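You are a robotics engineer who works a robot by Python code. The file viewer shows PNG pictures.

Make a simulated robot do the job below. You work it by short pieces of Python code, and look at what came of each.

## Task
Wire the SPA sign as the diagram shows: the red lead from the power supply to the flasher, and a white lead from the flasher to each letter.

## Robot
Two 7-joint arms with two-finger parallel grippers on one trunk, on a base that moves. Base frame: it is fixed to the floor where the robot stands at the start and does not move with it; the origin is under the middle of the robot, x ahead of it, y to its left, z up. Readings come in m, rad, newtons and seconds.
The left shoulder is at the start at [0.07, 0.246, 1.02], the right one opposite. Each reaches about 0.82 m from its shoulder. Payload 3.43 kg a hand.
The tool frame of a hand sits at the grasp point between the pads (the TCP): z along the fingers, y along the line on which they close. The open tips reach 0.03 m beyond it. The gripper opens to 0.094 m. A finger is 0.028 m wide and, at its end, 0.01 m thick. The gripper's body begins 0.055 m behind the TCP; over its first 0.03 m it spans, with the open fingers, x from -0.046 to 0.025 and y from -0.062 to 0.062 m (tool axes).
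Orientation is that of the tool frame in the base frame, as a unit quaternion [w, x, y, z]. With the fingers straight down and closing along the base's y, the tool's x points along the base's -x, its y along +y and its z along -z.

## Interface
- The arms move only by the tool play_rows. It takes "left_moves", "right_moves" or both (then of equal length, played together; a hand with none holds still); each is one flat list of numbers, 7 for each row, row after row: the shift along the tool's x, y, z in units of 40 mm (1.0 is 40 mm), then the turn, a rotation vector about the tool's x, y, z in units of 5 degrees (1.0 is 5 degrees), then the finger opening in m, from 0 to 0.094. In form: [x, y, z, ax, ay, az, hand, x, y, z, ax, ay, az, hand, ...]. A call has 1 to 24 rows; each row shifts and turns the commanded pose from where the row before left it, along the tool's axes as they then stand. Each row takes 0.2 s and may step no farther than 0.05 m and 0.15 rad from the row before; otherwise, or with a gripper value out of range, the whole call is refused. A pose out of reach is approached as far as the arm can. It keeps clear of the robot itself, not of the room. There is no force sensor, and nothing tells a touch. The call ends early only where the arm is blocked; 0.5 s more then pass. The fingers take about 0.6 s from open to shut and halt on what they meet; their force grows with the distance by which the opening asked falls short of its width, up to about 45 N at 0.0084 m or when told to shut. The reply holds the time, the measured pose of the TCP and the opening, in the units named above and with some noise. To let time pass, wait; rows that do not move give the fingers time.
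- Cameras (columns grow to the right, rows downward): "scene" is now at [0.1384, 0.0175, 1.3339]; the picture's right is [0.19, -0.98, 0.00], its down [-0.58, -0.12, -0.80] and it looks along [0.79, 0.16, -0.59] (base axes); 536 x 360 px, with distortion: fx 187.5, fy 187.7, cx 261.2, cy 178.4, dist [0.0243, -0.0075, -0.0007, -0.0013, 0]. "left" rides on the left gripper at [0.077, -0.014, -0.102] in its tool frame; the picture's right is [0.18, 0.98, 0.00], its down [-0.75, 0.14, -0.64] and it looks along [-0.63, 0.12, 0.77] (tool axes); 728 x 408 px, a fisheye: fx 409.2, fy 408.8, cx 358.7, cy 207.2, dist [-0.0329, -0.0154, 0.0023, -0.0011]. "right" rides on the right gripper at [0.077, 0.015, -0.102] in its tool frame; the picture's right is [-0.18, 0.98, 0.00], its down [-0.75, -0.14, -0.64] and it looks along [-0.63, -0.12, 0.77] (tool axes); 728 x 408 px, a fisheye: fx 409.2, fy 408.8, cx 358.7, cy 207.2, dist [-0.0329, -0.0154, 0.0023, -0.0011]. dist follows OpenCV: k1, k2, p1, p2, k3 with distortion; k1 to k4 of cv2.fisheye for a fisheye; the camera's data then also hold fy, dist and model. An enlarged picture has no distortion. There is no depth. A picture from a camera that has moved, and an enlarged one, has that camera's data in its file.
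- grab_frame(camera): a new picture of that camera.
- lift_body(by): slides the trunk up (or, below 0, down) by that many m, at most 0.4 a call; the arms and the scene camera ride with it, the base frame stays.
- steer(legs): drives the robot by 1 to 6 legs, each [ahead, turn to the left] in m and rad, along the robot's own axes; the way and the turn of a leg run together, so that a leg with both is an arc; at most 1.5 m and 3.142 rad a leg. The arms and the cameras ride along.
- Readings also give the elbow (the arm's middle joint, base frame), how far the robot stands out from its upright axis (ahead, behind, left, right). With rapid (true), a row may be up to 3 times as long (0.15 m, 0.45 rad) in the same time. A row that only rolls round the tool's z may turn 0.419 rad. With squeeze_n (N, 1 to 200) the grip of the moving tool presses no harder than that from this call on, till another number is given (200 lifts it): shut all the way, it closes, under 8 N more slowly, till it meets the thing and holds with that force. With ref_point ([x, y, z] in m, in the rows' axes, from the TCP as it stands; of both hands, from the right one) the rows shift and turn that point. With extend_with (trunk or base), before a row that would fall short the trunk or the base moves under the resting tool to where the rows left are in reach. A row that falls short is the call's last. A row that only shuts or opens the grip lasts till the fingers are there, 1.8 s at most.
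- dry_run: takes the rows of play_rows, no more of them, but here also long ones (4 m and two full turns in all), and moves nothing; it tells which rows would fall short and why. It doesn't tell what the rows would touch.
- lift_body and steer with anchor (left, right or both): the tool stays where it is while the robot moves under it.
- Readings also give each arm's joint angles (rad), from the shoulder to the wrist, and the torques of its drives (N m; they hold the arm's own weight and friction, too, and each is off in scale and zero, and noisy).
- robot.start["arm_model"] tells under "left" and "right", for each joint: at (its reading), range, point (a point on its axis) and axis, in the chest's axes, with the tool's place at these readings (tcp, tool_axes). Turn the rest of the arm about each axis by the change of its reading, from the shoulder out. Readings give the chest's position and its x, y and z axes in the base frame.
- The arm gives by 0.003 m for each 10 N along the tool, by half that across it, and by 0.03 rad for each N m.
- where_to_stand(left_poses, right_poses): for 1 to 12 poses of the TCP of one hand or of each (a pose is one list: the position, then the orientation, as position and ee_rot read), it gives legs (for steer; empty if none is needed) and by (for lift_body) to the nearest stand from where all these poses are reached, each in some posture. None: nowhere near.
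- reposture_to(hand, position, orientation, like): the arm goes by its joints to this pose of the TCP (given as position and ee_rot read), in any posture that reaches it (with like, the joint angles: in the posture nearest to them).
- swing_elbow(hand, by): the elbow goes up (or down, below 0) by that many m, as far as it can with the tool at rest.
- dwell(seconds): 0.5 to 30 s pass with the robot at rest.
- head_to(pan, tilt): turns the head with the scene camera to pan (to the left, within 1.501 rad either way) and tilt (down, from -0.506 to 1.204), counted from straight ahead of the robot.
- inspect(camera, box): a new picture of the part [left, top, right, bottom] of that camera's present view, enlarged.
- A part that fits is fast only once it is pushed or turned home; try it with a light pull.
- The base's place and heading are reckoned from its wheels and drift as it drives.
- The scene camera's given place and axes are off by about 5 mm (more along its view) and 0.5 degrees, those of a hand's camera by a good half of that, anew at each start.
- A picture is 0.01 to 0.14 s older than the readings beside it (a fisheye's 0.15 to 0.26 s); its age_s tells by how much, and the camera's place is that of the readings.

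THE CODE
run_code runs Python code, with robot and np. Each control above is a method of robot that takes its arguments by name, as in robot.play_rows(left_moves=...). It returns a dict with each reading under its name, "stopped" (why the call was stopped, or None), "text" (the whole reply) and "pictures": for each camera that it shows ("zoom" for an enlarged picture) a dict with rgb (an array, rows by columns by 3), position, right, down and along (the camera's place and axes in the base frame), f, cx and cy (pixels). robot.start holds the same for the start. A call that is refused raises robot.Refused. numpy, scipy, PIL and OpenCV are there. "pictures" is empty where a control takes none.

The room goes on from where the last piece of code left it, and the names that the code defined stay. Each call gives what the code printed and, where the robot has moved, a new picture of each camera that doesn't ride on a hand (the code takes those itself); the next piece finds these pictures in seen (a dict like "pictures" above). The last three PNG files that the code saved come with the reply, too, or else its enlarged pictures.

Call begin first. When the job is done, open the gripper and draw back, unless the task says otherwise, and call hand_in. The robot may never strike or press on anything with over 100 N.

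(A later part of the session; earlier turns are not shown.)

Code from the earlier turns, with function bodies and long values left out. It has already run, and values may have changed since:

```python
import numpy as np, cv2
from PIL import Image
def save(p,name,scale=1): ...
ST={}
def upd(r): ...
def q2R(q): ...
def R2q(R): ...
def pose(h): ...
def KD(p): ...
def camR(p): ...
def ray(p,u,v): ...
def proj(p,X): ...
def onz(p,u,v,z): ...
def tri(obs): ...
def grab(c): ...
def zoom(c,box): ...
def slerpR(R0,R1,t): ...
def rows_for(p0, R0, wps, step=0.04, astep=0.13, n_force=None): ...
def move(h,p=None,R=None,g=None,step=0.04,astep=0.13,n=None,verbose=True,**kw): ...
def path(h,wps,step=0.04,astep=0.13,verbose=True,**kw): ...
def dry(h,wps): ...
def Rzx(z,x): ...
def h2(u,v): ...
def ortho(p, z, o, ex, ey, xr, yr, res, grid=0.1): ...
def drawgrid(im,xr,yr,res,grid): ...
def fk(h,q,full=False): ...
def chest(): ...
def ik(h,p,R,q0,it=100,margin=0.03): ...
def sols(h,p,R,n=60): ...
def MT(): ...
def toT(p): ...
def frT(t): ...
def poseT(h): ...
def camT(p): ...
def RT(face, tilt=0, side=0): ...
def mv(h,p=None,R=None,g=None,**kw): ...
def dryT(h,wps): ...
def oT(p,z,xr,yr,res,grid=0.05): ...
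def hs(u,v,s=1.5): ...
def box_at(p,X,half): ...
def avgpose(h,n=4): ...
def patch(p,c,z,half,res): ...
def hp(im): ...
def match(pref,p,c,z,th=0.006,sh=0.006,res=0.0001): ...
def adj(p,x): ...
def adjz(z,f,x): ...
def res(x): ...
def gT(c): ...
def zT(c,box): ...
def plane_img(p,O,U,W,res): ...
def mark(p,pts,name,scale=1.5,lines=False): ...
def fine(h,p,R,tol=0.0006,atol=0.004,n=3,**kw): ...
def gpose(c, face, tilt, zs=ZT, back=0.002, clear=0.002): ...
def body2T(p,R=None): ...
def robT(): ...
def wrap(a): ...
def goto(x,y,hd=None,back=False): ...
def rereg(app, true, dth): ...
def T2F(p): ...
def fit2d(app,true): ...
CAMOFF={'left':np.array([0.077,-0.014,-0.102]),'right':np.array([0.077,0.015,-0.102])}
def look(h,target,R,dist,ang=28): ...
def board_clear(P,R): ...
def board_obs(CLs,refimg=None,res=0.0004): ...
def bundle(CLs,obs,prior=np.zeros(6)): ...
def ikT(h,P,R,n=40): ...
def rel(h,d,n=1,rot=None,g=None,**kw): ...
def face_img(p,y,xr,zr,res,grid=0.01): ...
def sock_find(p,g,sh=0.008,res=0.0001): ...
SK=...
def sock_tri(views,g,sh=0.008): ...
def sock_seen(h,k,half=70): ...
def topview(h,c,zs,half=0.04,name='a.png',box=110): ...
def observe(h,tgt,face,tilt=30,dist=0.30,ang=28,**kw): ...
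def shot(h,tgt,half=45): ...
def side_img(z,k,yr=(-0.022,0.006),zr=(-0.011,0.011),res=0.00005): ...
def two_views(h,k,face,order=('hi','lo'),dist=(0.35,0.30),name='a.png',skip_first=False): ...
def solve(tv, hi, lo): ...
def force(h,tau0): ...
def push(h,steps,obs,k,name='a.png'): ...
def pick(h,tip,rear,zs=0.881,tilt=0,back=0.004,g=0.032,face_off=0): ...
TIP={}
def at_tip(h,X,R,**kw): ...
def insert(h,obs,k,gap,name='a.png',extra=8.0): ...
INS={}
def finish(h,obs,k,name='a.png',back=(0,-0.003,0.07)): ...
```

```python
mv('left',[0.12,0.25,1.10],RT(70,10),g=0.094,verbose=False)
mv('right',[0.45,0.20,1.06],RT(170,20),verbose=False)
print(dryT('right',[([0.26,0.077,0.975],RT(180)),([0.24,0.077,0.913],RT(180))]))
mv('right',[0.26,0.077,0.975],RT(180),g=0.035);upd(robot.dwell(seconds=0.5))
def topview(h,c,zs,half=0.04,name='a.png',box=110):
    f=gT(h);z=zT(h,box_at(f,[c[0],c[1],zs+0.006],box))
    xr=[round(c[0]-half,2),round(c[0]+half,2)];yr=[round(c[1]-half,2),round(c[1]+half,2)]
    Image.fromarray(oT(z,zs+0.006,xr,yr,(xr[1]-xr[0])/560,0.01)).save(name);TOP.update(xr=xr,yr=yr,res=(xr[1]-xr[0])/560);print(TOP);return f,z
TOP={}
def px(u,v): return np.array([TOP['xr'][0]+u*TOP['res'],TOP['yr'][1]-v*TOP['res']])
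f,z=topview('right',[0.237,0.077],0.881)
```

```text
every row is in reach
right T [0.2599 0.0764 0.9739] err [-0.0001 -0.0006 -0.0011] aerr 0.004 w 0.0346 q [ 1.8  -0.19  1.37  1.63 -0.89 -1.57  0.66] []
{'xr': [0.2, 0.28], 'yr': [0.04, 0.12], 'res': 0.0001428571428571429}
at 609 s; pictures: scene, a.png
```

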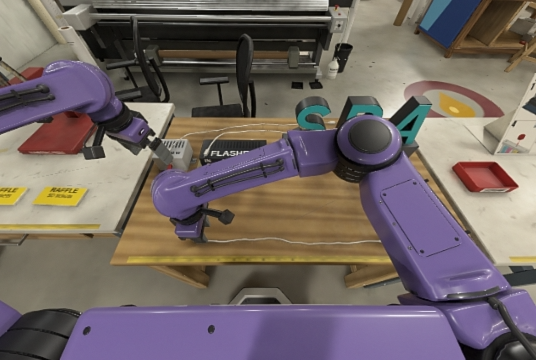

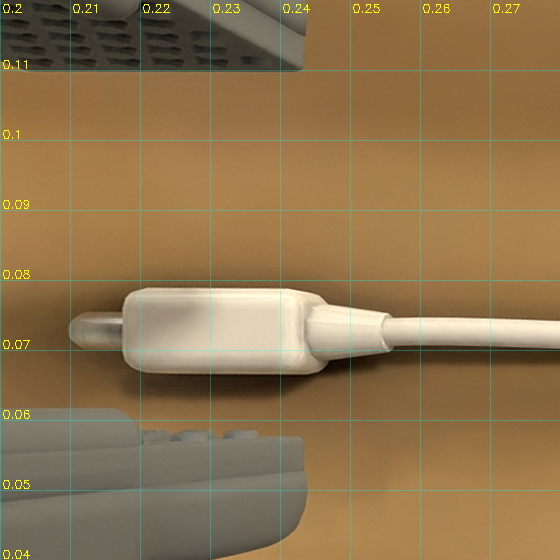

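```python
pick('right',px(68,330),px(388,333),back=0.0055)
p,R=poseT('right');mv('right',p+[0.01,0.01,0.04],R,step=0.02,verbose=False)
at_tip('right',[0.27,0.20,0.935],RT(135),step=0.02,verbose=False)
at_tip('right',SK['1']+[0.0,-0.05,0.005],RT(95),step=0.02,verbose=False)
at_tip('right',SK['1']+[0,-0.018,0],RT(90),step=0.02,verbose=False)
at_tip('right',SK['1']+[0,-0.006,0],RT(90),n=4)
for tilt,dist,ang in [(17,0.35,30),(58,0.30,17)]:
    R=RT(12,tilt);P=look('left',SK['1']+[0,-0.01,0],R,dist,ang);print(P,P+R@CAMOFF['left'],dryT('left',[(P,R)]))
tv=two_views('left','1',12)
```

```text
right T [0.2364 0.0719 0.9142] err [-0.0013 -0.0007  0.0012] aerr 0.005 w 0.0317 q [ 1.7  -0.3   1.27  1.51 -0.99 -1.48  0.63] []
width 0.0108 tip in tool [-0.0265  0.      0.0271] face 179.4628678029909
right T [0.2861 0.3198 0.9441] err [0.0005 0.0013 0.0001] aerr 0.006 w 0.0108 q [ 1.66 -0.41  1.07  0.57 -0.57 -1.63  1.39] []
[0.1335 0.323  1.0806] [0.0352 0.2878 1.1556] every row is in reach
[0.1238 0.3209 1.0058] [0.0022 0.2808 0.9945] every row is in reach
hi {'kz': -0.954, 'ky': 0.24}
lo {'kz': -0.274, 'ky': 0.247}
at 625 s; pictures: scene, a.png
```

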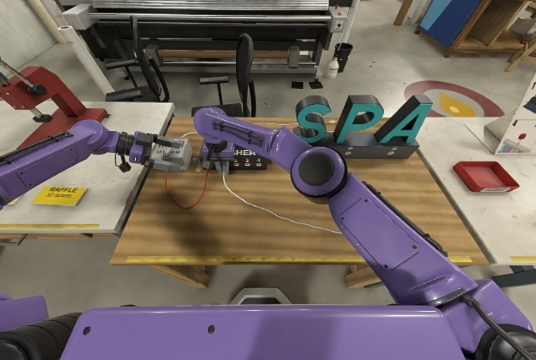

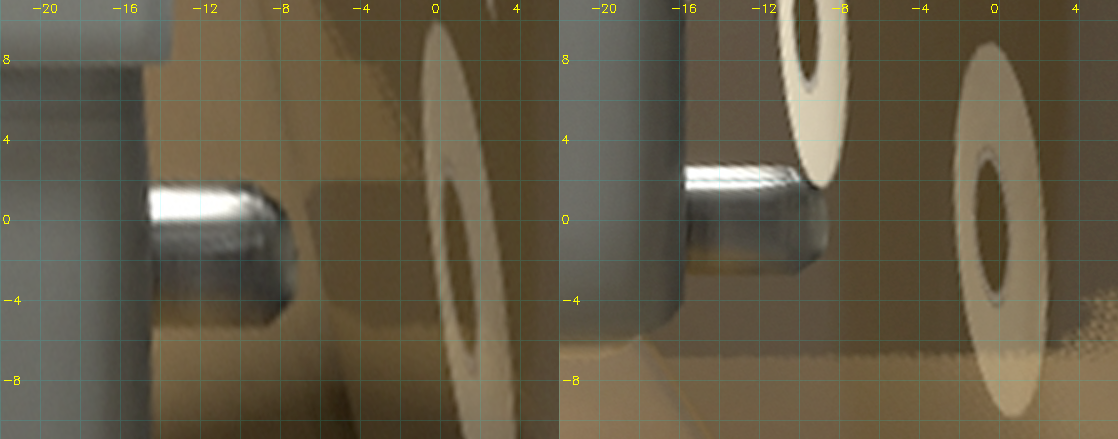

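```python
p,R=poseT('right');print(dryT('right',[(p+[0,0.03,0],R)]))
rel('right',[-0.0004,0.0058,-0.0002],n=3)
tv=two_views('left','1',12,order=('lo','hi'),skip_first=True);print(np.round(ST['right_joint angles'],2))
```

```text
right hand would fall short: row 1 (row 1: the arm would meet the robot's body; short by 0.025 m and 0.0 rad; no clear posture reaches the last pose from here; it does with the base 0.1 m ahead and 0.0 to the left; it does with the tool turned by [-0.506, 0.105, 0.0] rad about the base axes; with extend_with the robot looks for a place from which the rows are in reach)
lo {'kz': -0.274, 'ky': 0.243}
hi {'kz': -0.943, 'ky': 0.252}
[ 1.57 -0.41  1.32  0.49 -0.81 -1.75  1.43]
at 631 s; pictures: scene, a.png
```

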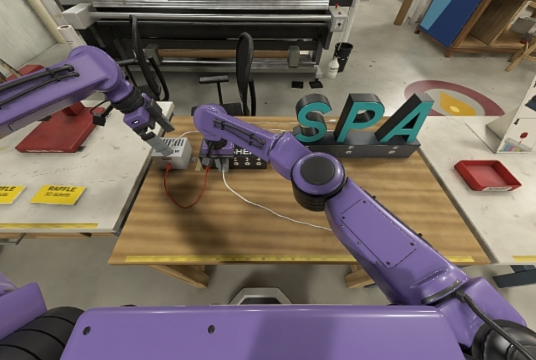

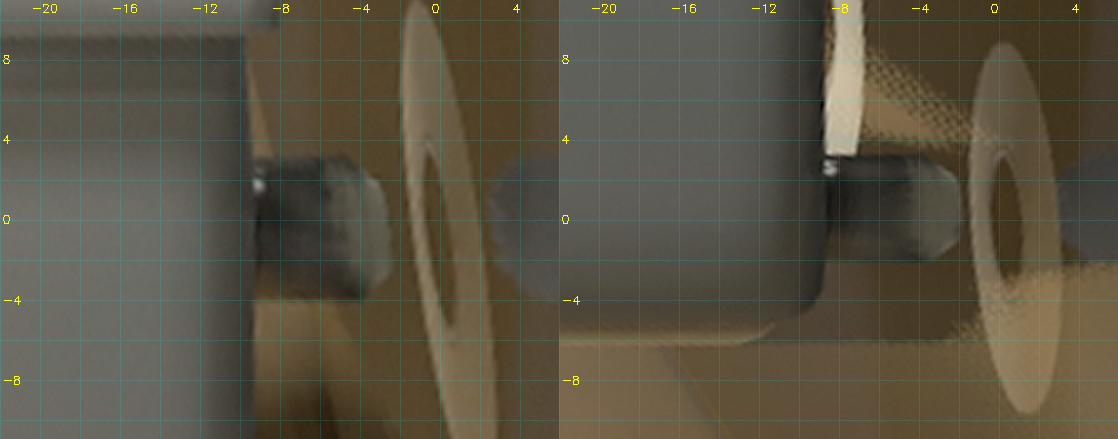

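```python
rel('right',[0,-0.02,0],n=3)
mv('left',[0.08,0.22,1.12],RT(50,10),verbose=False)
at_tip('right',[0.31,0.265,0.90],RT(95),step=0.015)
at_tip('right',[0.31,0.265,0.8878],RT(95),n=4)
mv('right',g=0.03,verbose=False);rel('right',[0,0,0.08],n=4)
mv('right',[0.60,0.17,1.10],RT(110,15),verbose=False)
mv('left',[0.25,0.22,1.03],RT(90),g=0.035,verbose=False)
mv('left',[0.313,0.222,0.975],RT(95),verbose=False);upd(robot.dwell(seconds=0.5))
f,z=topview('left',[0.312,0.245],0.881)
```

```text
right T [0.3115 0.2397 0.9272] err [-0.0008  0.0011  0.0001] aerr 0.003 w 0.0108 q [ 1.67 -0.08  1.26  1.26 -0.92 -1.55  1.66] []
right T [0.3125 0.2381 0.9146] err [ 0.0002 -0.0006 -0.0003] aerr 0.003 w 0.0108 q [ 1.66 -0.09  1.24  1.26 -0.94 -1.52  1.66] []
{'xr': [0.27, 0.35], 'yr': [0.2, 0.28], 'res': 0.0001428571428571428}
at 646 s; pictures: scene, a.png
```

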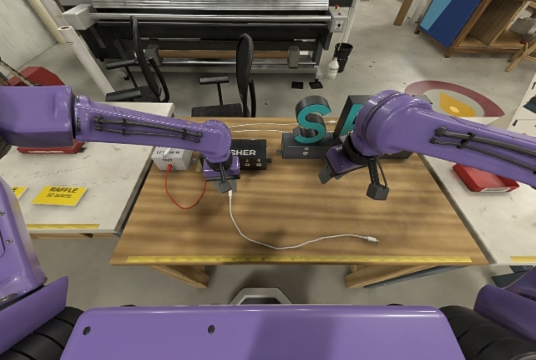

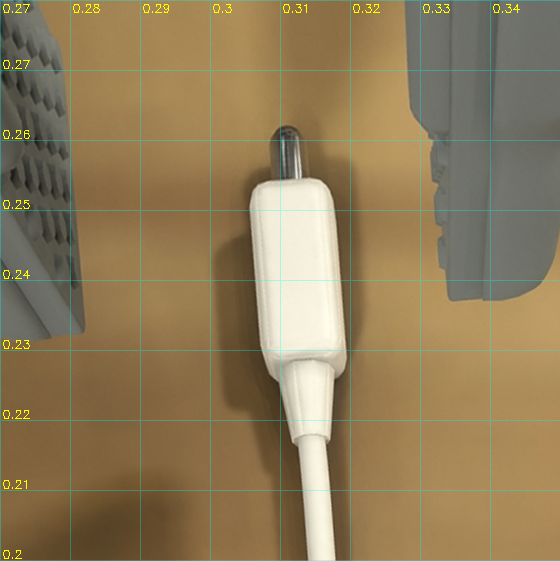

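```python
pick('left',px(287,125),px(311,439),back=0.006)
p,R=poseT('left');mv('left',p+[0,0.0,0.03],R,step=0.02,verbose=False)
at_tip('left',SK['1']+[0,-0.02,0],RT(90),step=0.02,verbose=False)
at_tip('left',SK['1']+[0,-0.005,0],RT(90),n=4)
mv('right',[0.52,0.25,1.10],RT(140,20),verbose=False)
for tilt,dist,ang in [(17,0.35,30),(58,0.30,17)]:
    R=RT(168,tilt);P=look('right',SK['1']+[0,-0.01,0],R,dist,ang);print(P,P+R@CAMOFF['right'],'wrist',P-0.19*R[:,2])
tv=two_views('right','1',168)
```

```text
left T [0.3128 0.2325 0.9111] err [-0.0003 -0.0012 -0.0019] aerr 0.007 w 0.0319 q [ 2.09  0.4   0.74  1.85 -0.88 -1.07  1.47] []
width 0.0109 tip in tool [-0.0288  0.      0.0264] face 94.37079703790751
left T [0.2861 0.3164 0.9435] err [ 0.0005 -0.0009  0.0002] aerr 0.007 w 0.0109 q [ 2.02  0.41  0.82  1.53 -0.74 -1.26  1.19] []
[0.4379 0.324  1.0806] [0.536  0.2878 1.1556] wrist [0.4922 0.3124 1.2623]
[0.4476 0.3219 1.0058] [0.569  0.2808 0.9945] wrist [0.6052 0.2884 1.1065]
hi {'kz': 0.957, 'ky': -0.255}
lo {'kz': 0.283, 'ky': -0.247}
at 658 s; pictures: scene, a.png
```

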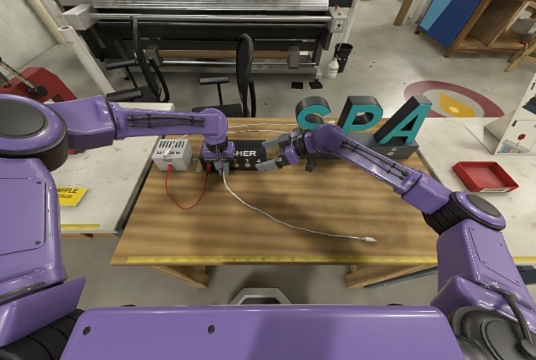

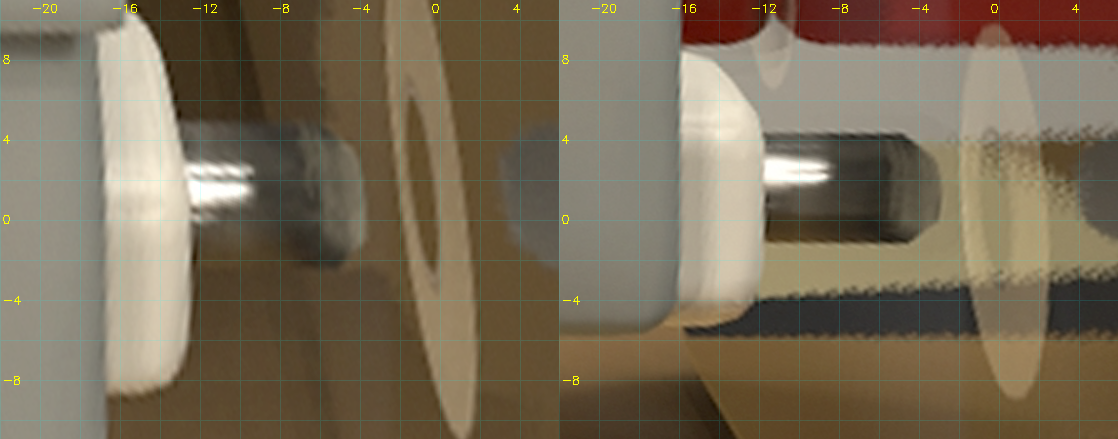

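```python
rel('left',[-0.0023,0.0003,-0.0017],n=3)
tv=two_views('right','1',168,order=('lo','hi'),skip_first=True)
```

```text
lo {'kz': 0.283, 'ky': -0.247}
hi {'kz': 0.954, 'ky': -0.242}
at 662 s; pictures: scene, a.png
```

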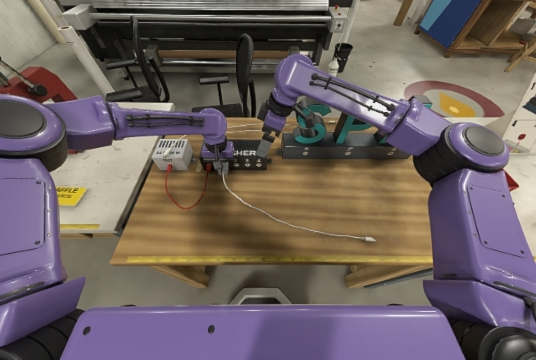

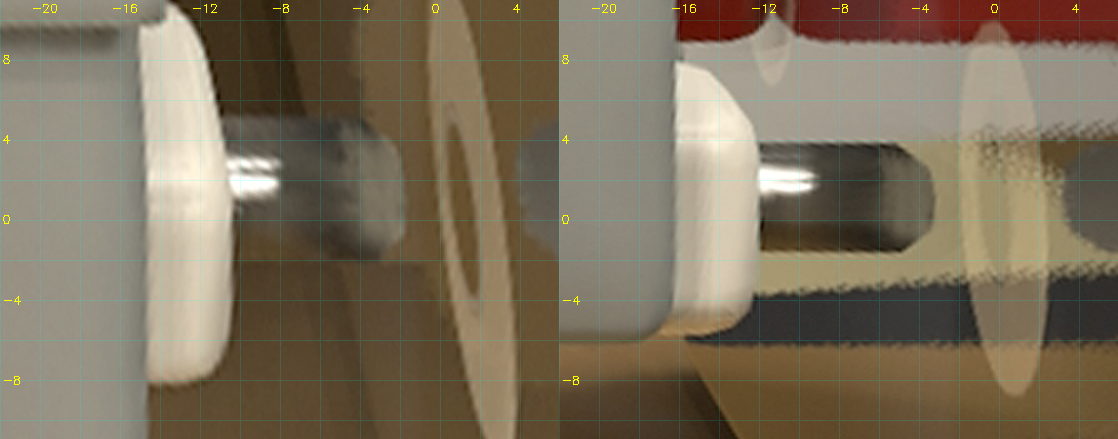

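```python
observe('right',SK['1']+[0,-0.01,0],175,58,0.30,17,verbose=False)
rel('left',[0.0006,0.001,0])
insert('left','right','1',2.2)
```

```text
cmd 3.7 moved [1.5 3.7 0.5] F [-0.4  1.3 -1.1]
cmd 6.2 moved [0.2 5.  0.2] F [-0.   4.5 -1. ]
cmd 9.2 moved [1.4 7.7 0. ] F [-0.5  9.5 -3.2]
cmd 12.2 moved [1.8 8.7 1.2] F [-0.5 14.3 -3.2]
cmd 14.7 moved [ 0.3 12.3  0.8] F [ 0.  12.3 -3.3]
cmd 17.2 moved [-0.5 12.6  0.9] F [ 1.3 18.1 -4.4]
cmd 19.7 moved [-0.6 12.8  1. ] F [ 0.9 24.  -5.3]
at 669 s; pictures: scene, a.png
```

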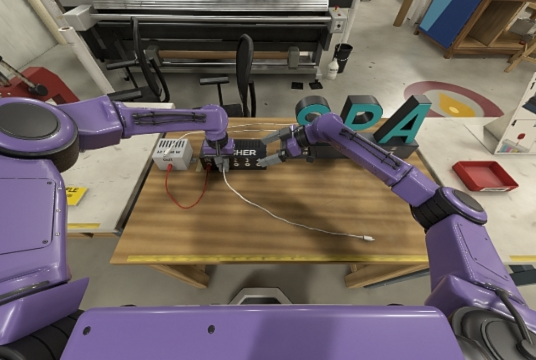

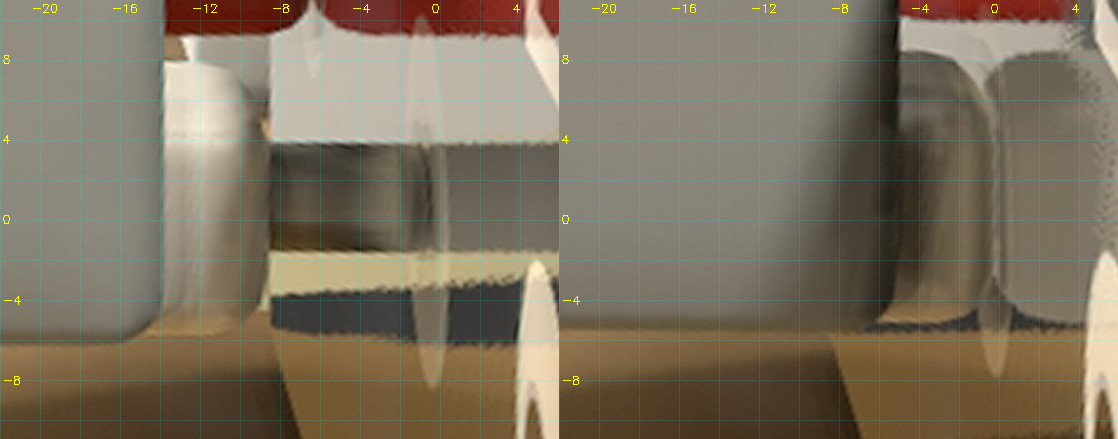

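```python
finish('left','right','1',name='b.png')
mv('left',[0.25,0.2,1.10],RT(80,10),g=0.094,verbose=False)
mv('right',[0.62,0.17,1.08],RT(100,20),verbose=False)
s=zT('scene',[300,180,420,260]);Image.fromarray(oT(s,0.887,[0.65,0.9],[0.0,0.16],0.0005,0.05)).save('a.png')
```

```text
eased [-2.8  3.5  0.4]
pull [-4.2 -0.4  2.3] dy -0.2
pull [-4.7 -4.   2.8] dy -0.4
pull [-4.8 -7.3  2.1] dy -0.4
neutral [-2.6  1.3 -0.2]
at 679 s; pictures: scene, b.png, a.png
```

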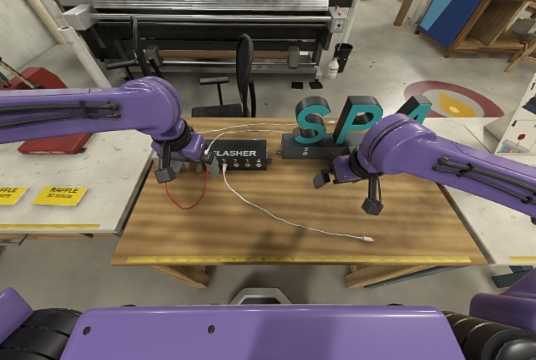

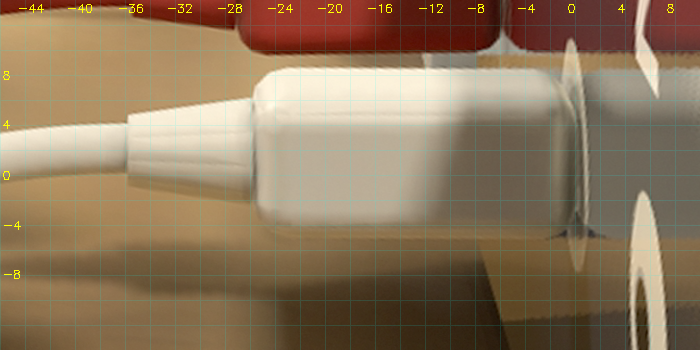

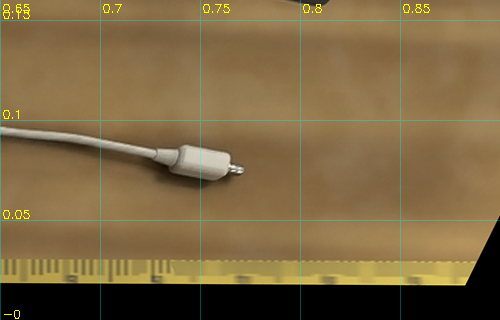

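```python
P,R=gpose([0.75,0.078],-12,17,zs=0.881,back=0.008)
t=dryT('right',[([0.70,0.12,1.02],RT(45,15)),(P+[-0.01,0,0.065],R),(P,R)]);print(t)
if 'every' in t:
    mv('right',[0.70,0.12,1.02],RT(45,15),g=0.035,verbose=False);mv('right',P+[-0.015,0,0.055],R);upd(robot.dwell(seconds=0.5))
    f,z=topview('right',[0.75,0.078],0.881)
```

```text
right hand would fall short: row 4 (row 4: joint 4 at its end (1 is at the shoulder); short by 0.019 m and 0.279 rad; another posture of the arm reaches the last pose; with extend_with the robot looks for a place from which the rows are in reach)
at 679 s; pictures: scene
```

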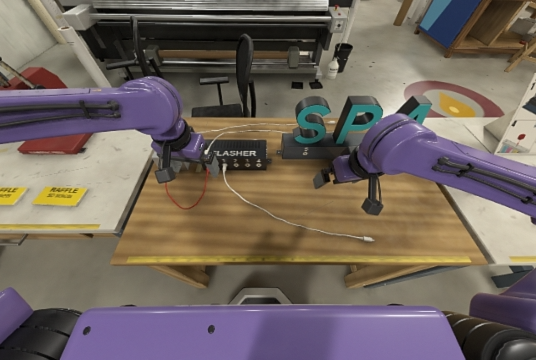

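```python
upd(robot.lift_body(by=0.06));print(ST['chest position'],np.round(ST['right_joint angles'],2))
for PP in (P,P+[-0.015,0,0.055]):
    print([ (round(m,2),q.round(2).tolist()) for m,q,e in ikT('right',PP,R,30)[:3]])
t=dryT('right',[([0.72,0.14,1.02],RT(45,15)),(P+[-0.015,0,0.055],R),(P,R)]);print(t)
```

```text
[1.7286, 0.6727, 1.242] [ 1.8   1.22  1.63  2.41 -1.04 -1.83  1.6 ]
[(np.float64(0.15), [2.36, -0.22, -0.1, 2.36, 2.45, 0.11, -0.66]), (np.float64(0.15), [2.23, 0.99, 0.31, 2.36, 0.9, 1.35, -0.48]), (np.float64(0.15), [2.22, 1.0, 0.32, 2.36, 0.88, 1.37, -0.49])]
[(np.float64(0.06), [2.58, 0.48, 0.11, 2.45, 1.47, 0.9, -0.38]), (np.float64(0.06), [0.41, 1.28, 2.4, 2.45, 0.17, 2.38, -1.24]), (np.float64(0.06), [2.61, -0.21, -0.03, 2.45, -0.31, -0.29, 2.3])]
every row is in reach
at 680 s; pictures: scene
```

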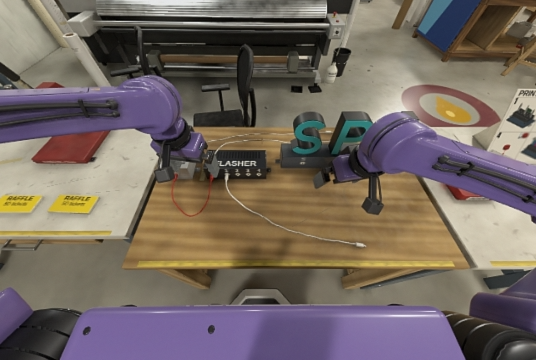

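```python
mv('right',[0.72,0.14,1.02],RT(45,15),g=0.035);mv('right',P+[-0.015,0,0.055],R);upd(robot.dwell(seconds=0.5))
f,z=topview('right',[0.75,0.078],0.881)
```

```text
right T [0.7204 0.1389 1.02  ] err [ 0.0004 -0.0011  0.    ] aerr 0.004 w 0.0349 q [ 1.68  1.44  1.32  2.45 -1.34 -1.86  2.4 ] []
right T [0.7164 0.0811 0.9697] err [-0.0027 -0.0003  0.0007] aerr 0.003 w 0.0349 q [ 2.62 -0.09  0.    2.45 -0.63 -0.37  2.62] []
{'xr': [0.71, 0.79], 'yr': [0.04, 0.12], 'res': 0.00014285714285714298}
at 687 s; pictures: scene, a.png
```

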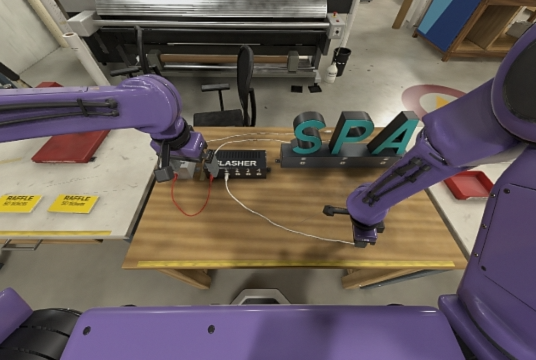

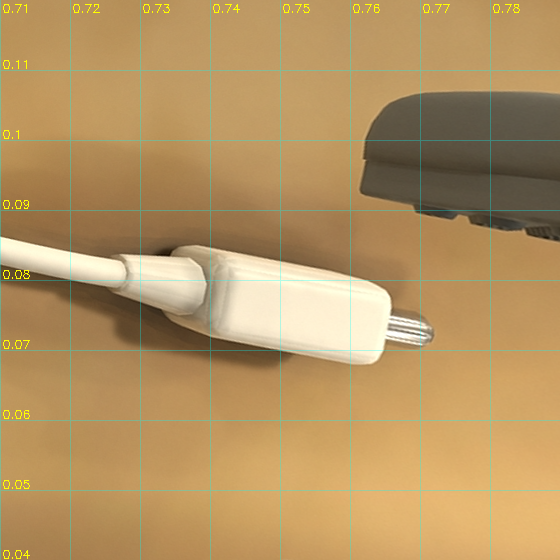

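```python
pick('right',px(434,333),px(120,271),tilt=17,back=0.008);TIP['right'][0]+=0.002
p,R=poseT('right');mv('right',p+[-0.01,0.02,0.035],R,step=0.02,verbose=False)
at_tip('right',[0.81,0.22,0.92],RT(0,17),step=0.015)
at_tip('right',[0.815,0.30,0.92],RT(0,17),step=0.015)
s=zT('scene',[160,130,420,270]);save(s,'a.png',1.5)
```

```text
right T [0.7335 0.0815 0.9135] err [-0.0004  0.0015 -0.0005] aerr 0.006 w 0.0318 q [ 2.37 -0.22 -0.09  2.37 -0.7  -0.12  2.59] []
width 0.0107 tip in tool [-0.0301  0.      0.0368] face -11.169501923082882
right T [0.7734 0.2223 0.9484] err [0.001  0.0023 0.0014] aerr 0.008 w 0.0107 q [ 2.37  0.17 -0.05  1.95 -0.7  -0.6   2.34] []
right T [0.7764 0.2958 0.9461] err [-0.001  -0.0042 -0.0009] aerr 0.004 w 0.0107 q [ 2.22  0.22  0.04  1.62 -0.54 -0.8   2.23] []
at 695 s; pictures: scene, a.png
```

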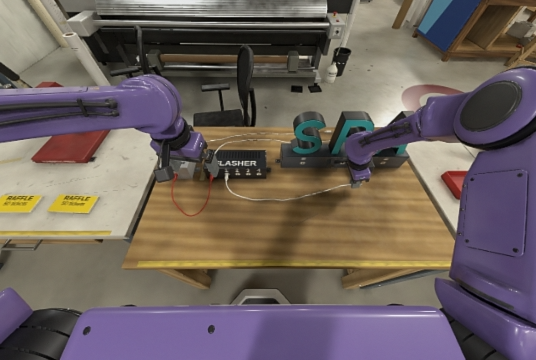

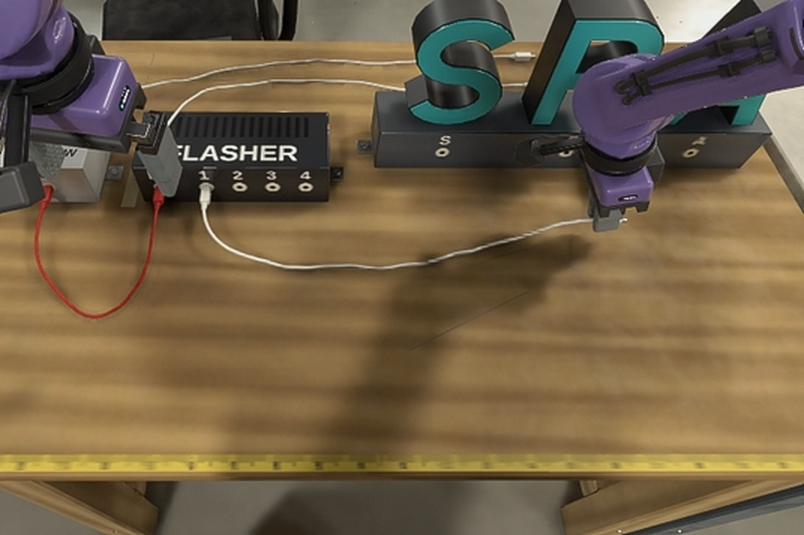

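```python
at_tip('right',[0.72,0.32,0.925],RT(55,17),step=0.015,verbose=False)
at_tip('right',SK['S']+[0.01,-0.04,0.003],RT(90,17),step=0.015,verbose=False)
at_tip('right',SK['S']+[0,-0.018,0],RT(90,17),step=0.015,verbose=False)
at_tip('right',SK['S']+[0,-0.007,0],RT(90,17),n=4)
p,R=poseT('right');print(dryT('right',[(p+[0,0.035,0],R)]))
for tilt,dist,ang in [(17,0.35,30),(58,0.30,17)]:
    R=RT(16,tilt);P=look('left',SK['S']+[0,-0.01,0],R,dist,ang);print(P,P+R@CAMOFF['left'],dryT('left',[(P,R)]))
tv=two_views('left','S',16)
```

```text
right T [0.6038 0.3646 0.9438] err [ 0.0008  0.0002 -0.0012] aerr 0.005 w 0.0107 q [ 2.05  0.31  0.5   1.54 -1.03 -0.68  1.11] []
every row is in reach
[0.4525 0.3704 1.0817] [0.3569 0.3284 1.1567] every row is in reach
[0.443  0.3677 1.0069] [0.3244 0.3191 0.9956] every row is in reach
hi {'kz': -0.971, 'ky': 0.327}
lo {'kz': -0.282, 'ky': 0.319}
at 707 s; pictures: scene, a.png
```

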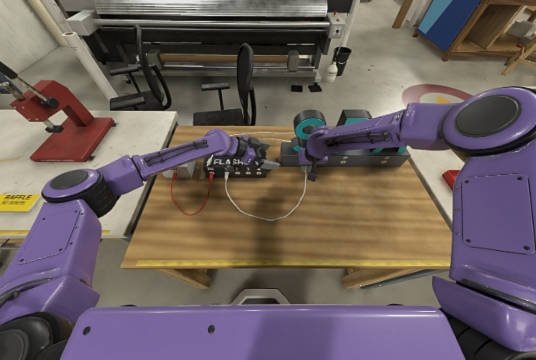

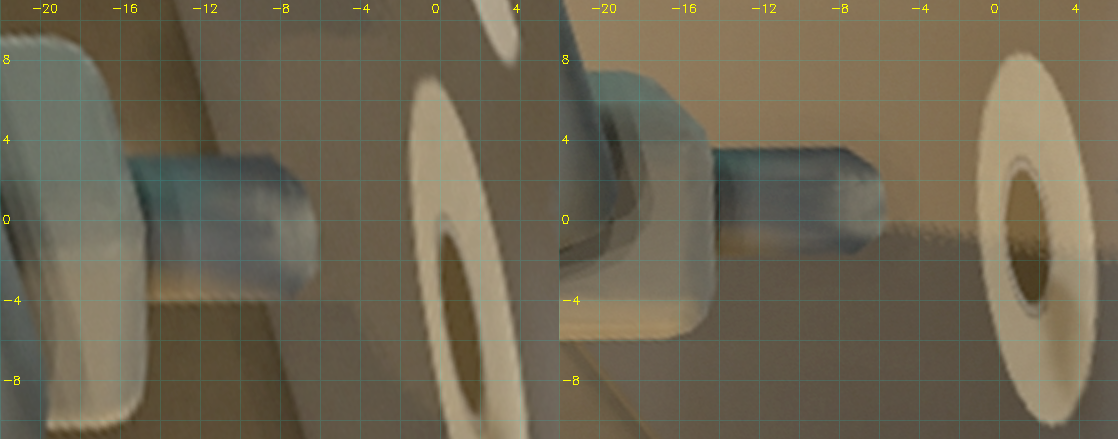

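```python
SK['S']=np.array([0.600,0.4095,0.9178])
rel('right',[-0.0044,0.003,-0.0005],n=3)
tv=two_views('left','S',16,order=('lo','hi'),skip_first=True)
```

```text
lo {'kz': -0.286, 'ky': 0.324}
hi {'kz': -0.955, 'ky': 0.313}
at 710 s; pictures: scene, a.png
```

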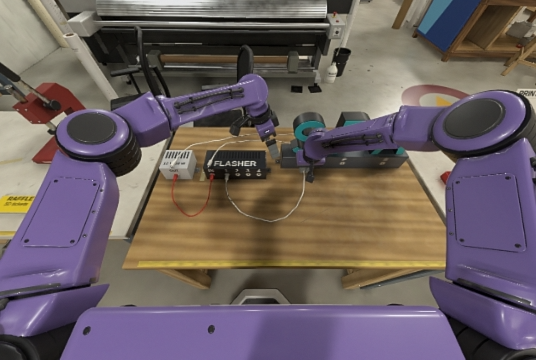

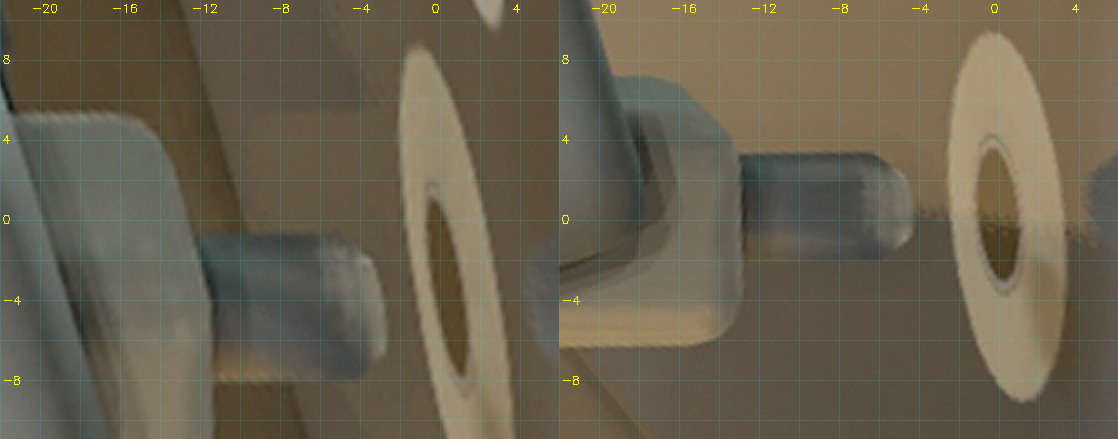

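```python
rel('right',[0.0016,0.0015,-0.0008],n=3)
tv=two_views('left','S',16,order=('hi','lo'),skip_first=True)
```

```text
hi {'kz': -0.953, 'ky': 0.311}
lo {'kz': -0.273, 'ky': 0.326}
at 714 s; pictures: scene, a.png
```

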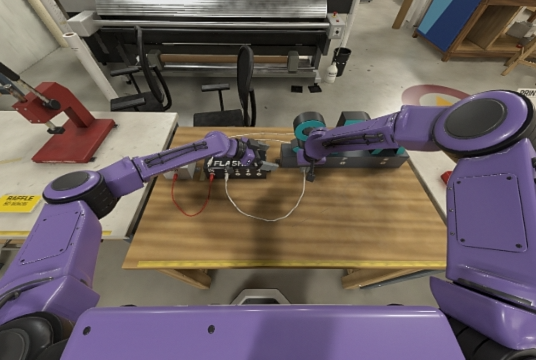

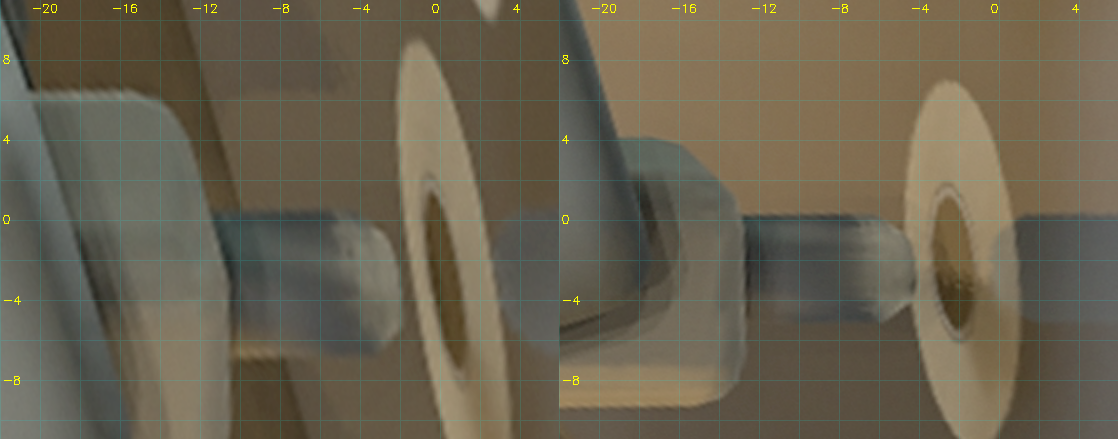

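```python
observe('left',SK['S']+[0,-0.01,0],10,56,0.30,17,verbose=False)
insert('right','left','S',2.1)
```

```text
cmd 3.6 moved [-0.8  3.4  0.4] F [ 0.3  1.9 -1.9]
cmd 6.1 moved [-1.   4.3  0. ] F [ 0.7  4.  -3.3]
cmd 9.1 moved [-1.8  6.7  1.1] F [1.9 5.5 1.2]
cmd 12.1 moved [-1.9  7.   0.7] F [ 0.7  8.8 -0.7]
cmd 14.6 moved [-0.5  9.3  1.4] F [1.9 5.3 4.6]
cmd 17.1 moved [-0.6 12.4  1.3] F [ 1.   9.4 -0.5]
cmd 19.6 moved [-0.7 12.5  1.4] F [ 0.2 11.9  1.5]
at 721 s; pictures: scene, a.png
```

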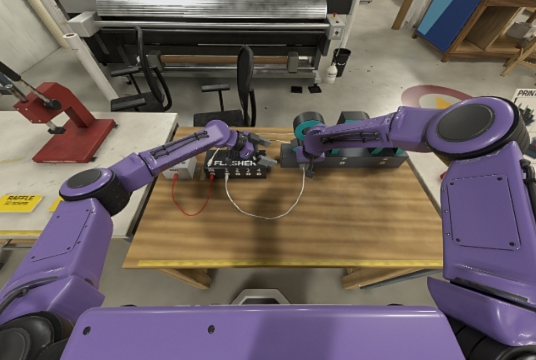

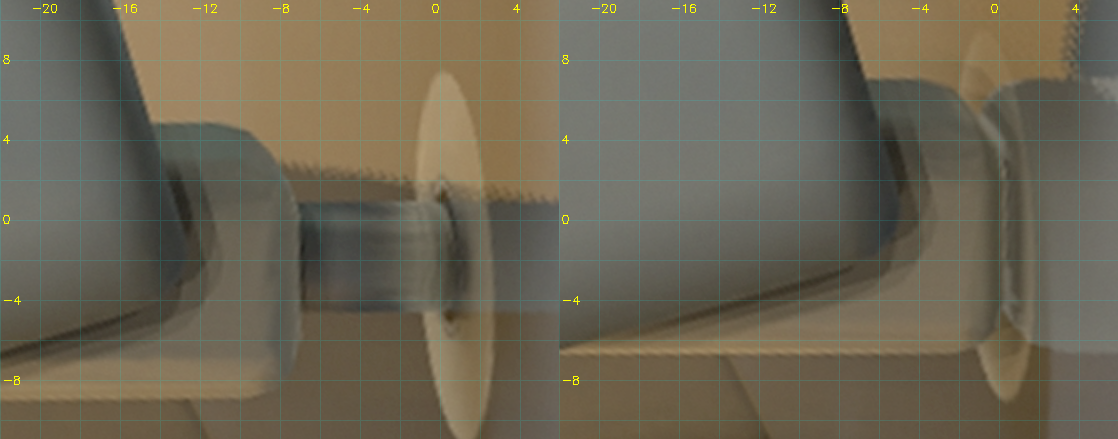

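```python
p=rel('right',[0,0.002,0]);INS['cum']+=2;print((p-INS['p0'])*1000,force('right',INS['tau0']))
finish('right','left','S',name='b.png',back=(0,-0.022,0.07))
mv('right',[0.78,0.2,1.12],RT(90,15),g=0.094,verbose=False)
mv('left',[0.30,0.30,1.09],RT(0,10),g=0.035,verbose=False)
wp=[([0.26,0.36,1.07],RT(-60,0)),([0.233,0.39,1.05],RT(-110,0))]
print(dryT('left',wp))
for P,R in wp: mv('left',P,R)
upd(robot.dwell(seconds=0.5));f,z=topview('left',[0.222,0.37],0.955)
```

```text
[-0.6307 12.6847  1.5   ] [ 2.2932 14.4486  4.7068]
eased [1.4 3.5 2. ]
pull [ 2.9 -1.2  3. ] dy -0.4
pull [ 2.3 -2.   1.6] dy -0.6
pull [ 2.5 -3.7  0.9] dy -0.6
pull [ 2.2 -4.3 -0.1] dy -0.7
pull [ 1.8 -2.9 -2.3] dy -0.7
neutral [ 1.1 -1.  -4.6]
every row is in reach
left T [0.2595 0.3608 1.0675] err [-0.0005  0.0008 -0.0025] aerr 0.005 w 0.0356 q [ 1.74  0.55  1.37  1.32 -0.84 -1.82 -1.29] []
left T [0.2331 0.3907 1.0504] err [0.0001 0.0007 0.0004] aerr 0.006 w 0.0356 q [ 1.58  0.53  1.56  1.17 -0.95 -1.91 -2.22] []
{'xr': [0.18, 0.26], 'yr': [0.33, 0.41], 'res': 0.0001428571428571429}
at 736 s; pictures: scene, b.png, a.png
```

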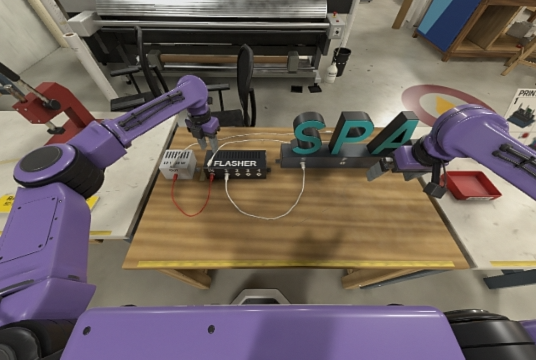

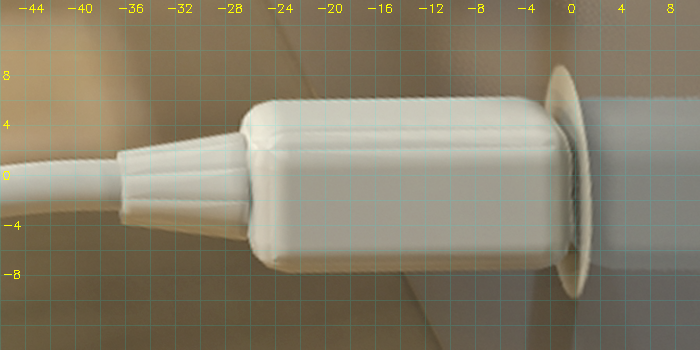

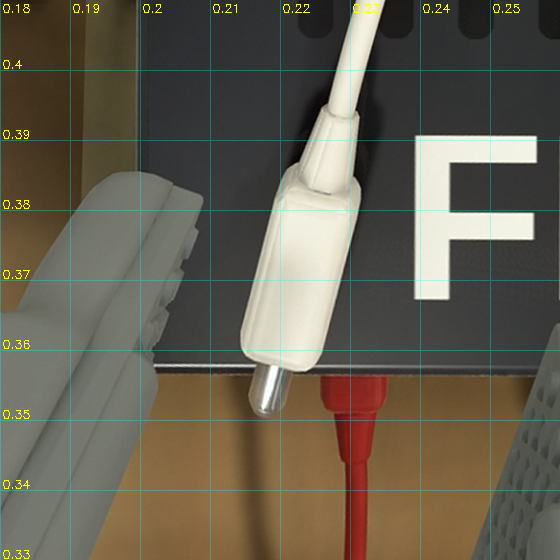

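```python
pick('left',px(263,417),px(344,113),zs=0.955,back=0.006)
p,R=poseT('left');mv('left',p+[0,0,0.07],R,step=0.02,verbose=False)
up=[([0.26,0.34,1.17],RT(-30)),([0.29,0.32,1.25],RT(50,10)),([0.31,0.35,1.40],RT(85,45)),([0.33,0.40,1.58],RT(85,80)),([0.33,0.42,1.74],RT(80,100))]
print(dryT('left',up))
for P,R in up[:3]: mv('left',P,R,step=0.02,astep=0.1)
s=gT('scene');save(s,'a.png',1.6)
```

```text
left T [0.2246 0.3786 0.9865] err [-0.0003  0.0006 -0.0005] aerr 0.005 w 0.0316 q [ 1.5   0.57  1.5   1.22 -1.06 -1.74 -2.2 ] []
width 0.0107 tip in tool [-0.0291  0.      0.0254] face -104.91968585571485
every row is in reach
left T [0.2603 0.3375 1.1701] err [ 0.0003 -0.0025  0.0001] aerr 0.009 w 0.0107 q [ 2.01  0.56  1.27  1.39 -0.58 -1.93 -0.7 ] []
left T [0.2877 0.3212 1.25  ] err [-0.0023  0.0012  0.    ] aerr 0.009 w 0.0107 q [ 2.35  0.52  1.03  1.46 -0.4  -1.69  0.58] []
left T [0.3116 0.3491 1.4005] err [ 0.0016 -0.0009  0.0005] aerr 0.01 w 0.0107 q [ 2.69  0.45  0.96  1.52 -0.82 -1.29  1.18] []
at 750 s; pictures: scene, a.png
```

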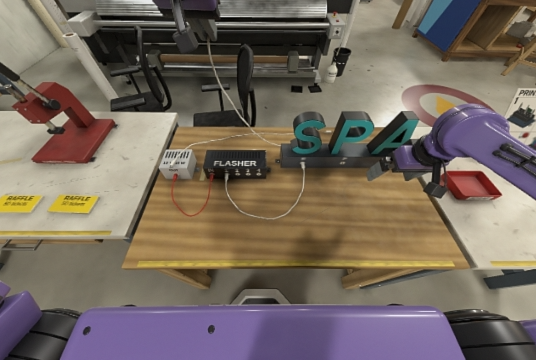

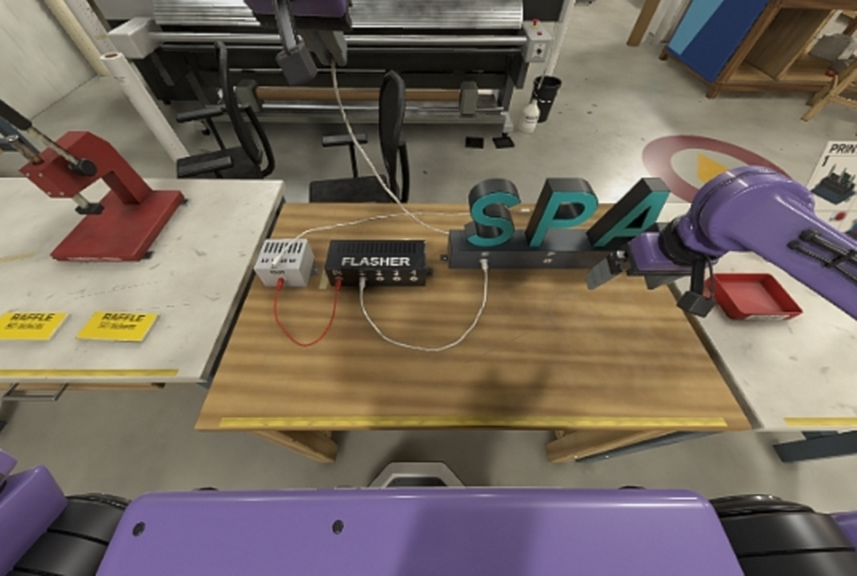

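```python
up2=[([0.36,0.42,1.52],RT(80,75)),([0.37,0.44,1.62],RT(75,100)),([0.36,0.38,1.74],RT(70,115))]
print(dryT('left',up2))
for P,R in up2[:2]: mv('left',P,R,step=0.012,astep=0.08)
upd(robot.dwell(seconds=1.5));s=zT('scene',[150,60,370,207]);save(s,'a.png',1.5)
```

```text
every row is in reach
left T [0.3608 0.4213 1.52  ] err [0.0008 0.0013 0.    ] aerr 0.007 w 0.0107 q [ 2.63  0.27  0.98  1.25 -1.27 -0.87  1.17] []
left T [0.3717 0.4385 1.619 ] err [ 0.0017 -0.0015 -0.001 ] aerr 0.004 w 0.0107 q [ 2.62  0.21  0.92  1.1  -1.89 -0.47  1.49] []
at 757 s; pictures: scene, a.png
```

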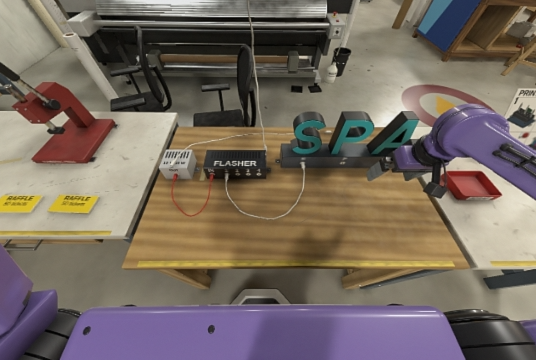

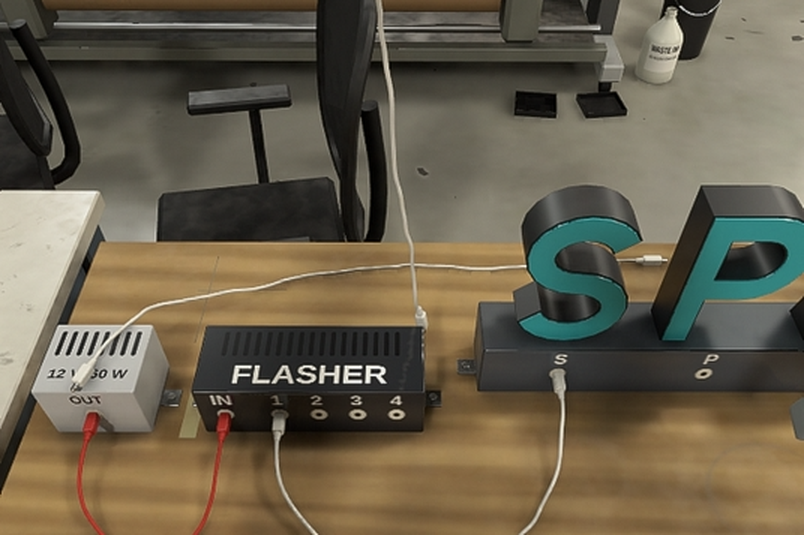

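```python
mv('right',[0.92,0.12,1.12],RT(90,10),verbose=False)
wp=[([0.37,0.42,1.72],RT(72,112)),([0.42,0.30,1.73],RT(60,112)),([0.62,0.20,1.69],RT(38,105)),([0.72,0.18,1.645],RT(32,98))]
print(dryT('left',wp))
for P,R in wp: mv('left',P,R,step=0.012,astep=0.08)
upd(robot.dwell(seconds=6));s=gT('scene');save(s,'a.png',1.6)
```

```text
every row is in reach
left T [0.3675 0.4224 1.7194] err [-0.0025  0.0024 -0.0006] aerr 0.006 w 0.0107 q [ 2.6   0.12  0.96  0.8  -1.87 -0.3   1.34] []
left T [0.4215 0.301  1.7327] err [0.0015 0.001  0.0027] aerr 0.006 w 0.0107 q [ 2.76  0.32  1.18  1.23 -1.93 -0.42  1.46] []
left T [0.6206 0.1981 1.6906] err [ 0.0006 -0.0019  0.0006] aerr 0.004 w 0.0107 q [ 2.72  0.03  1.38  1.14 -1.69 -0.34  1.33] []
left T [0.7202 0.1825 1.6447] err [ 0.0002  0.0025 -0.0003] aerr 0.006 w 0.0107 q [ 2.6  -0.24  1.52  0.87 -1.38 -0.41  0.94] []
at 780 s; pictures: scene, a.png
```

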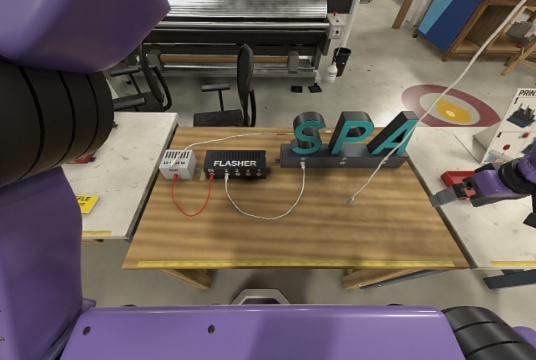

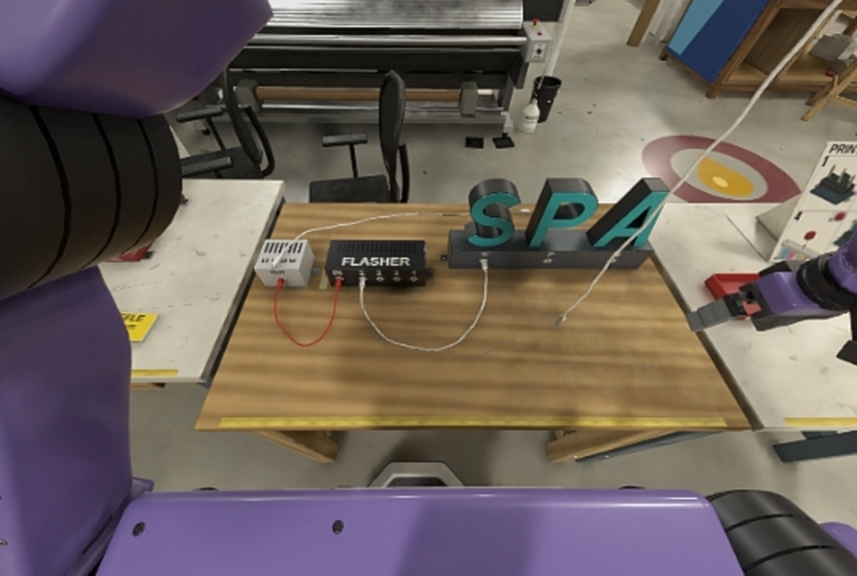

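```python
wp=[([0.71,0.18,1.60],RT(32,95)),([0.62,0.15,1.52],RT(35,85)),([0.50,0.13,1.38],RT(45,60)),([0.38,0.16,1.21],RT(70,25)),([0.335,0.23,1.05],RT(88,5)),([0.328,0.28,0.96],RT(90,0))]
print(dryT('left',wp))
for P,R in wp: mv('left',P,R,step=0.015,astep=0.08)
at_tip('left',SK['2']+[-0.001,-0.018,-0.001],RT(90),step=0.02,verbose=False)
s=zT('scene',[160,130,460,280]);save(s,'b.png',1.5)
at_tip('left',SK['2']+[-0.001,-0.005,-0.001],RT(90),n=4)
p,R=poseT('left');print(dryT('left',[(p+[0,0.035,0],R)]))
for tilt,dist,ang in [(17,0.35,30),(58,0.30,17)]:
    R=RT(168,tilt);P=look('right',SK['2']+[0,-0.01,0],R,dist,ang);print(P,P+R@CAMOFF['right'],'wrist',P-0.19*R[:,2])
```

```text
every row is in reach
left T [0.7097 0.1792 1.6001] err [-0.0003 -0.0008  0.0001] aerr 0.004 w 0.0107 q [ 2.66 -0.14  1.4   1.11 -1.55 -0.34  1.22] []
left T [0.6197 0.1496 1.5189] err [-0.0003 -0.0004 -0.0011] aerr 0.004 w 0.0107 q [ 2.66  0.23  1.45  1.69 -1.65 -0.55  1.43] []
left T [0.5016 0.1295 1.38  ] err [ 0.0016 -0.0005  0.    ] aerr 0.004 w 0.0107 q [ 2.67  0.54  1.42  2.12 -1.18 -0.92  1.33] []
left T [0.3781 0.1583 1.2101] err [-0.0019 -0.0017  0.0001] aerr 0.005 w 0.0107 q [ 2.62  0.58  1.1   2.22 -0.82 -1.24  1.47] []
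left T [0.3343 0.231  1.05  ] err [-0.0007  0.001   0.    ] aerr 0.004 w 0.0107 q [ 2.24  0.43  0.85  1.93 -0.84 -1.18  1.48] []
left T [0.3288 0.2788 0.9594] err [ 0.0008 -0.0012 -0.0006] aerr 0.007 w 0.0107 q [ 1.96  0.33  0.82  1.61 -0.84 -1.16  1.33] []
left T [0.3273 0.3178 0.9425] err [0.0001 0.0009 0.0012] aerr 0.005 w 0.0107 q [ 1.85  0.29  0.85  1.42 -0.82 -1.18  1.23] []
every row is in reach
[0.4805 0.324  1.0806] [0.5786 0.2878 1.1556] wrist [0.5348 0.3124 1.2623]
[0.4902 0.3219 1.0058] [0.6116 0.2808 0.9945] wrist [0.6478 0.2884 1.1065]
at 799 s; pictures: scene, b.png
```

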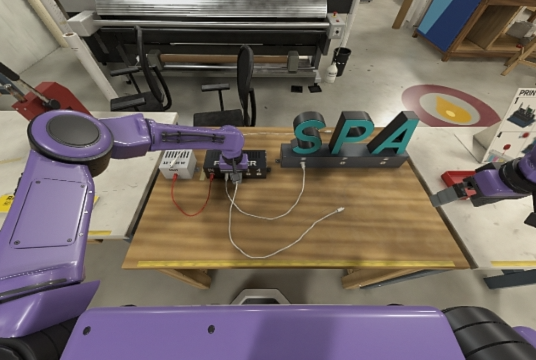

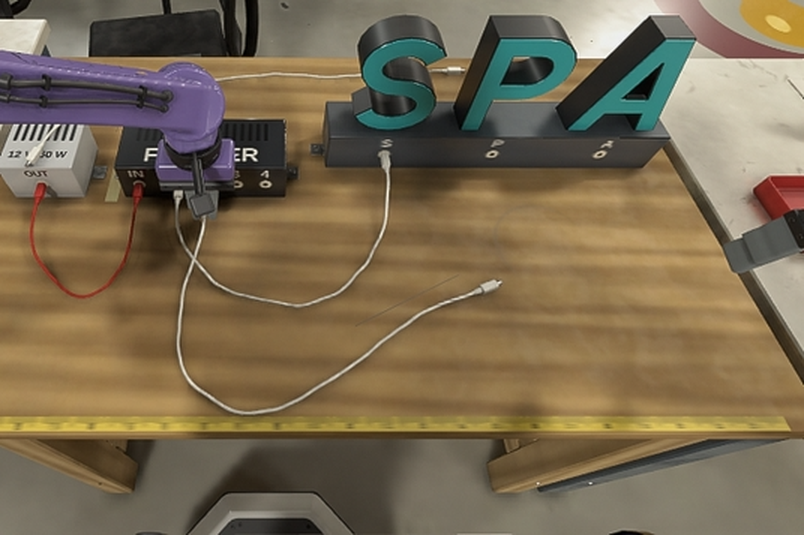

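```python
mv('right',[0.62,0.22,1.12],RT(140,20),verbose=False)
tv=two_views('right','2',168)
```

```text
hi {'kz': 0.97, 'ky': -0.245}
lo {'kz': 0.277, 'ky': -0.251}
at 806 s; pictures: scene, a.png
```

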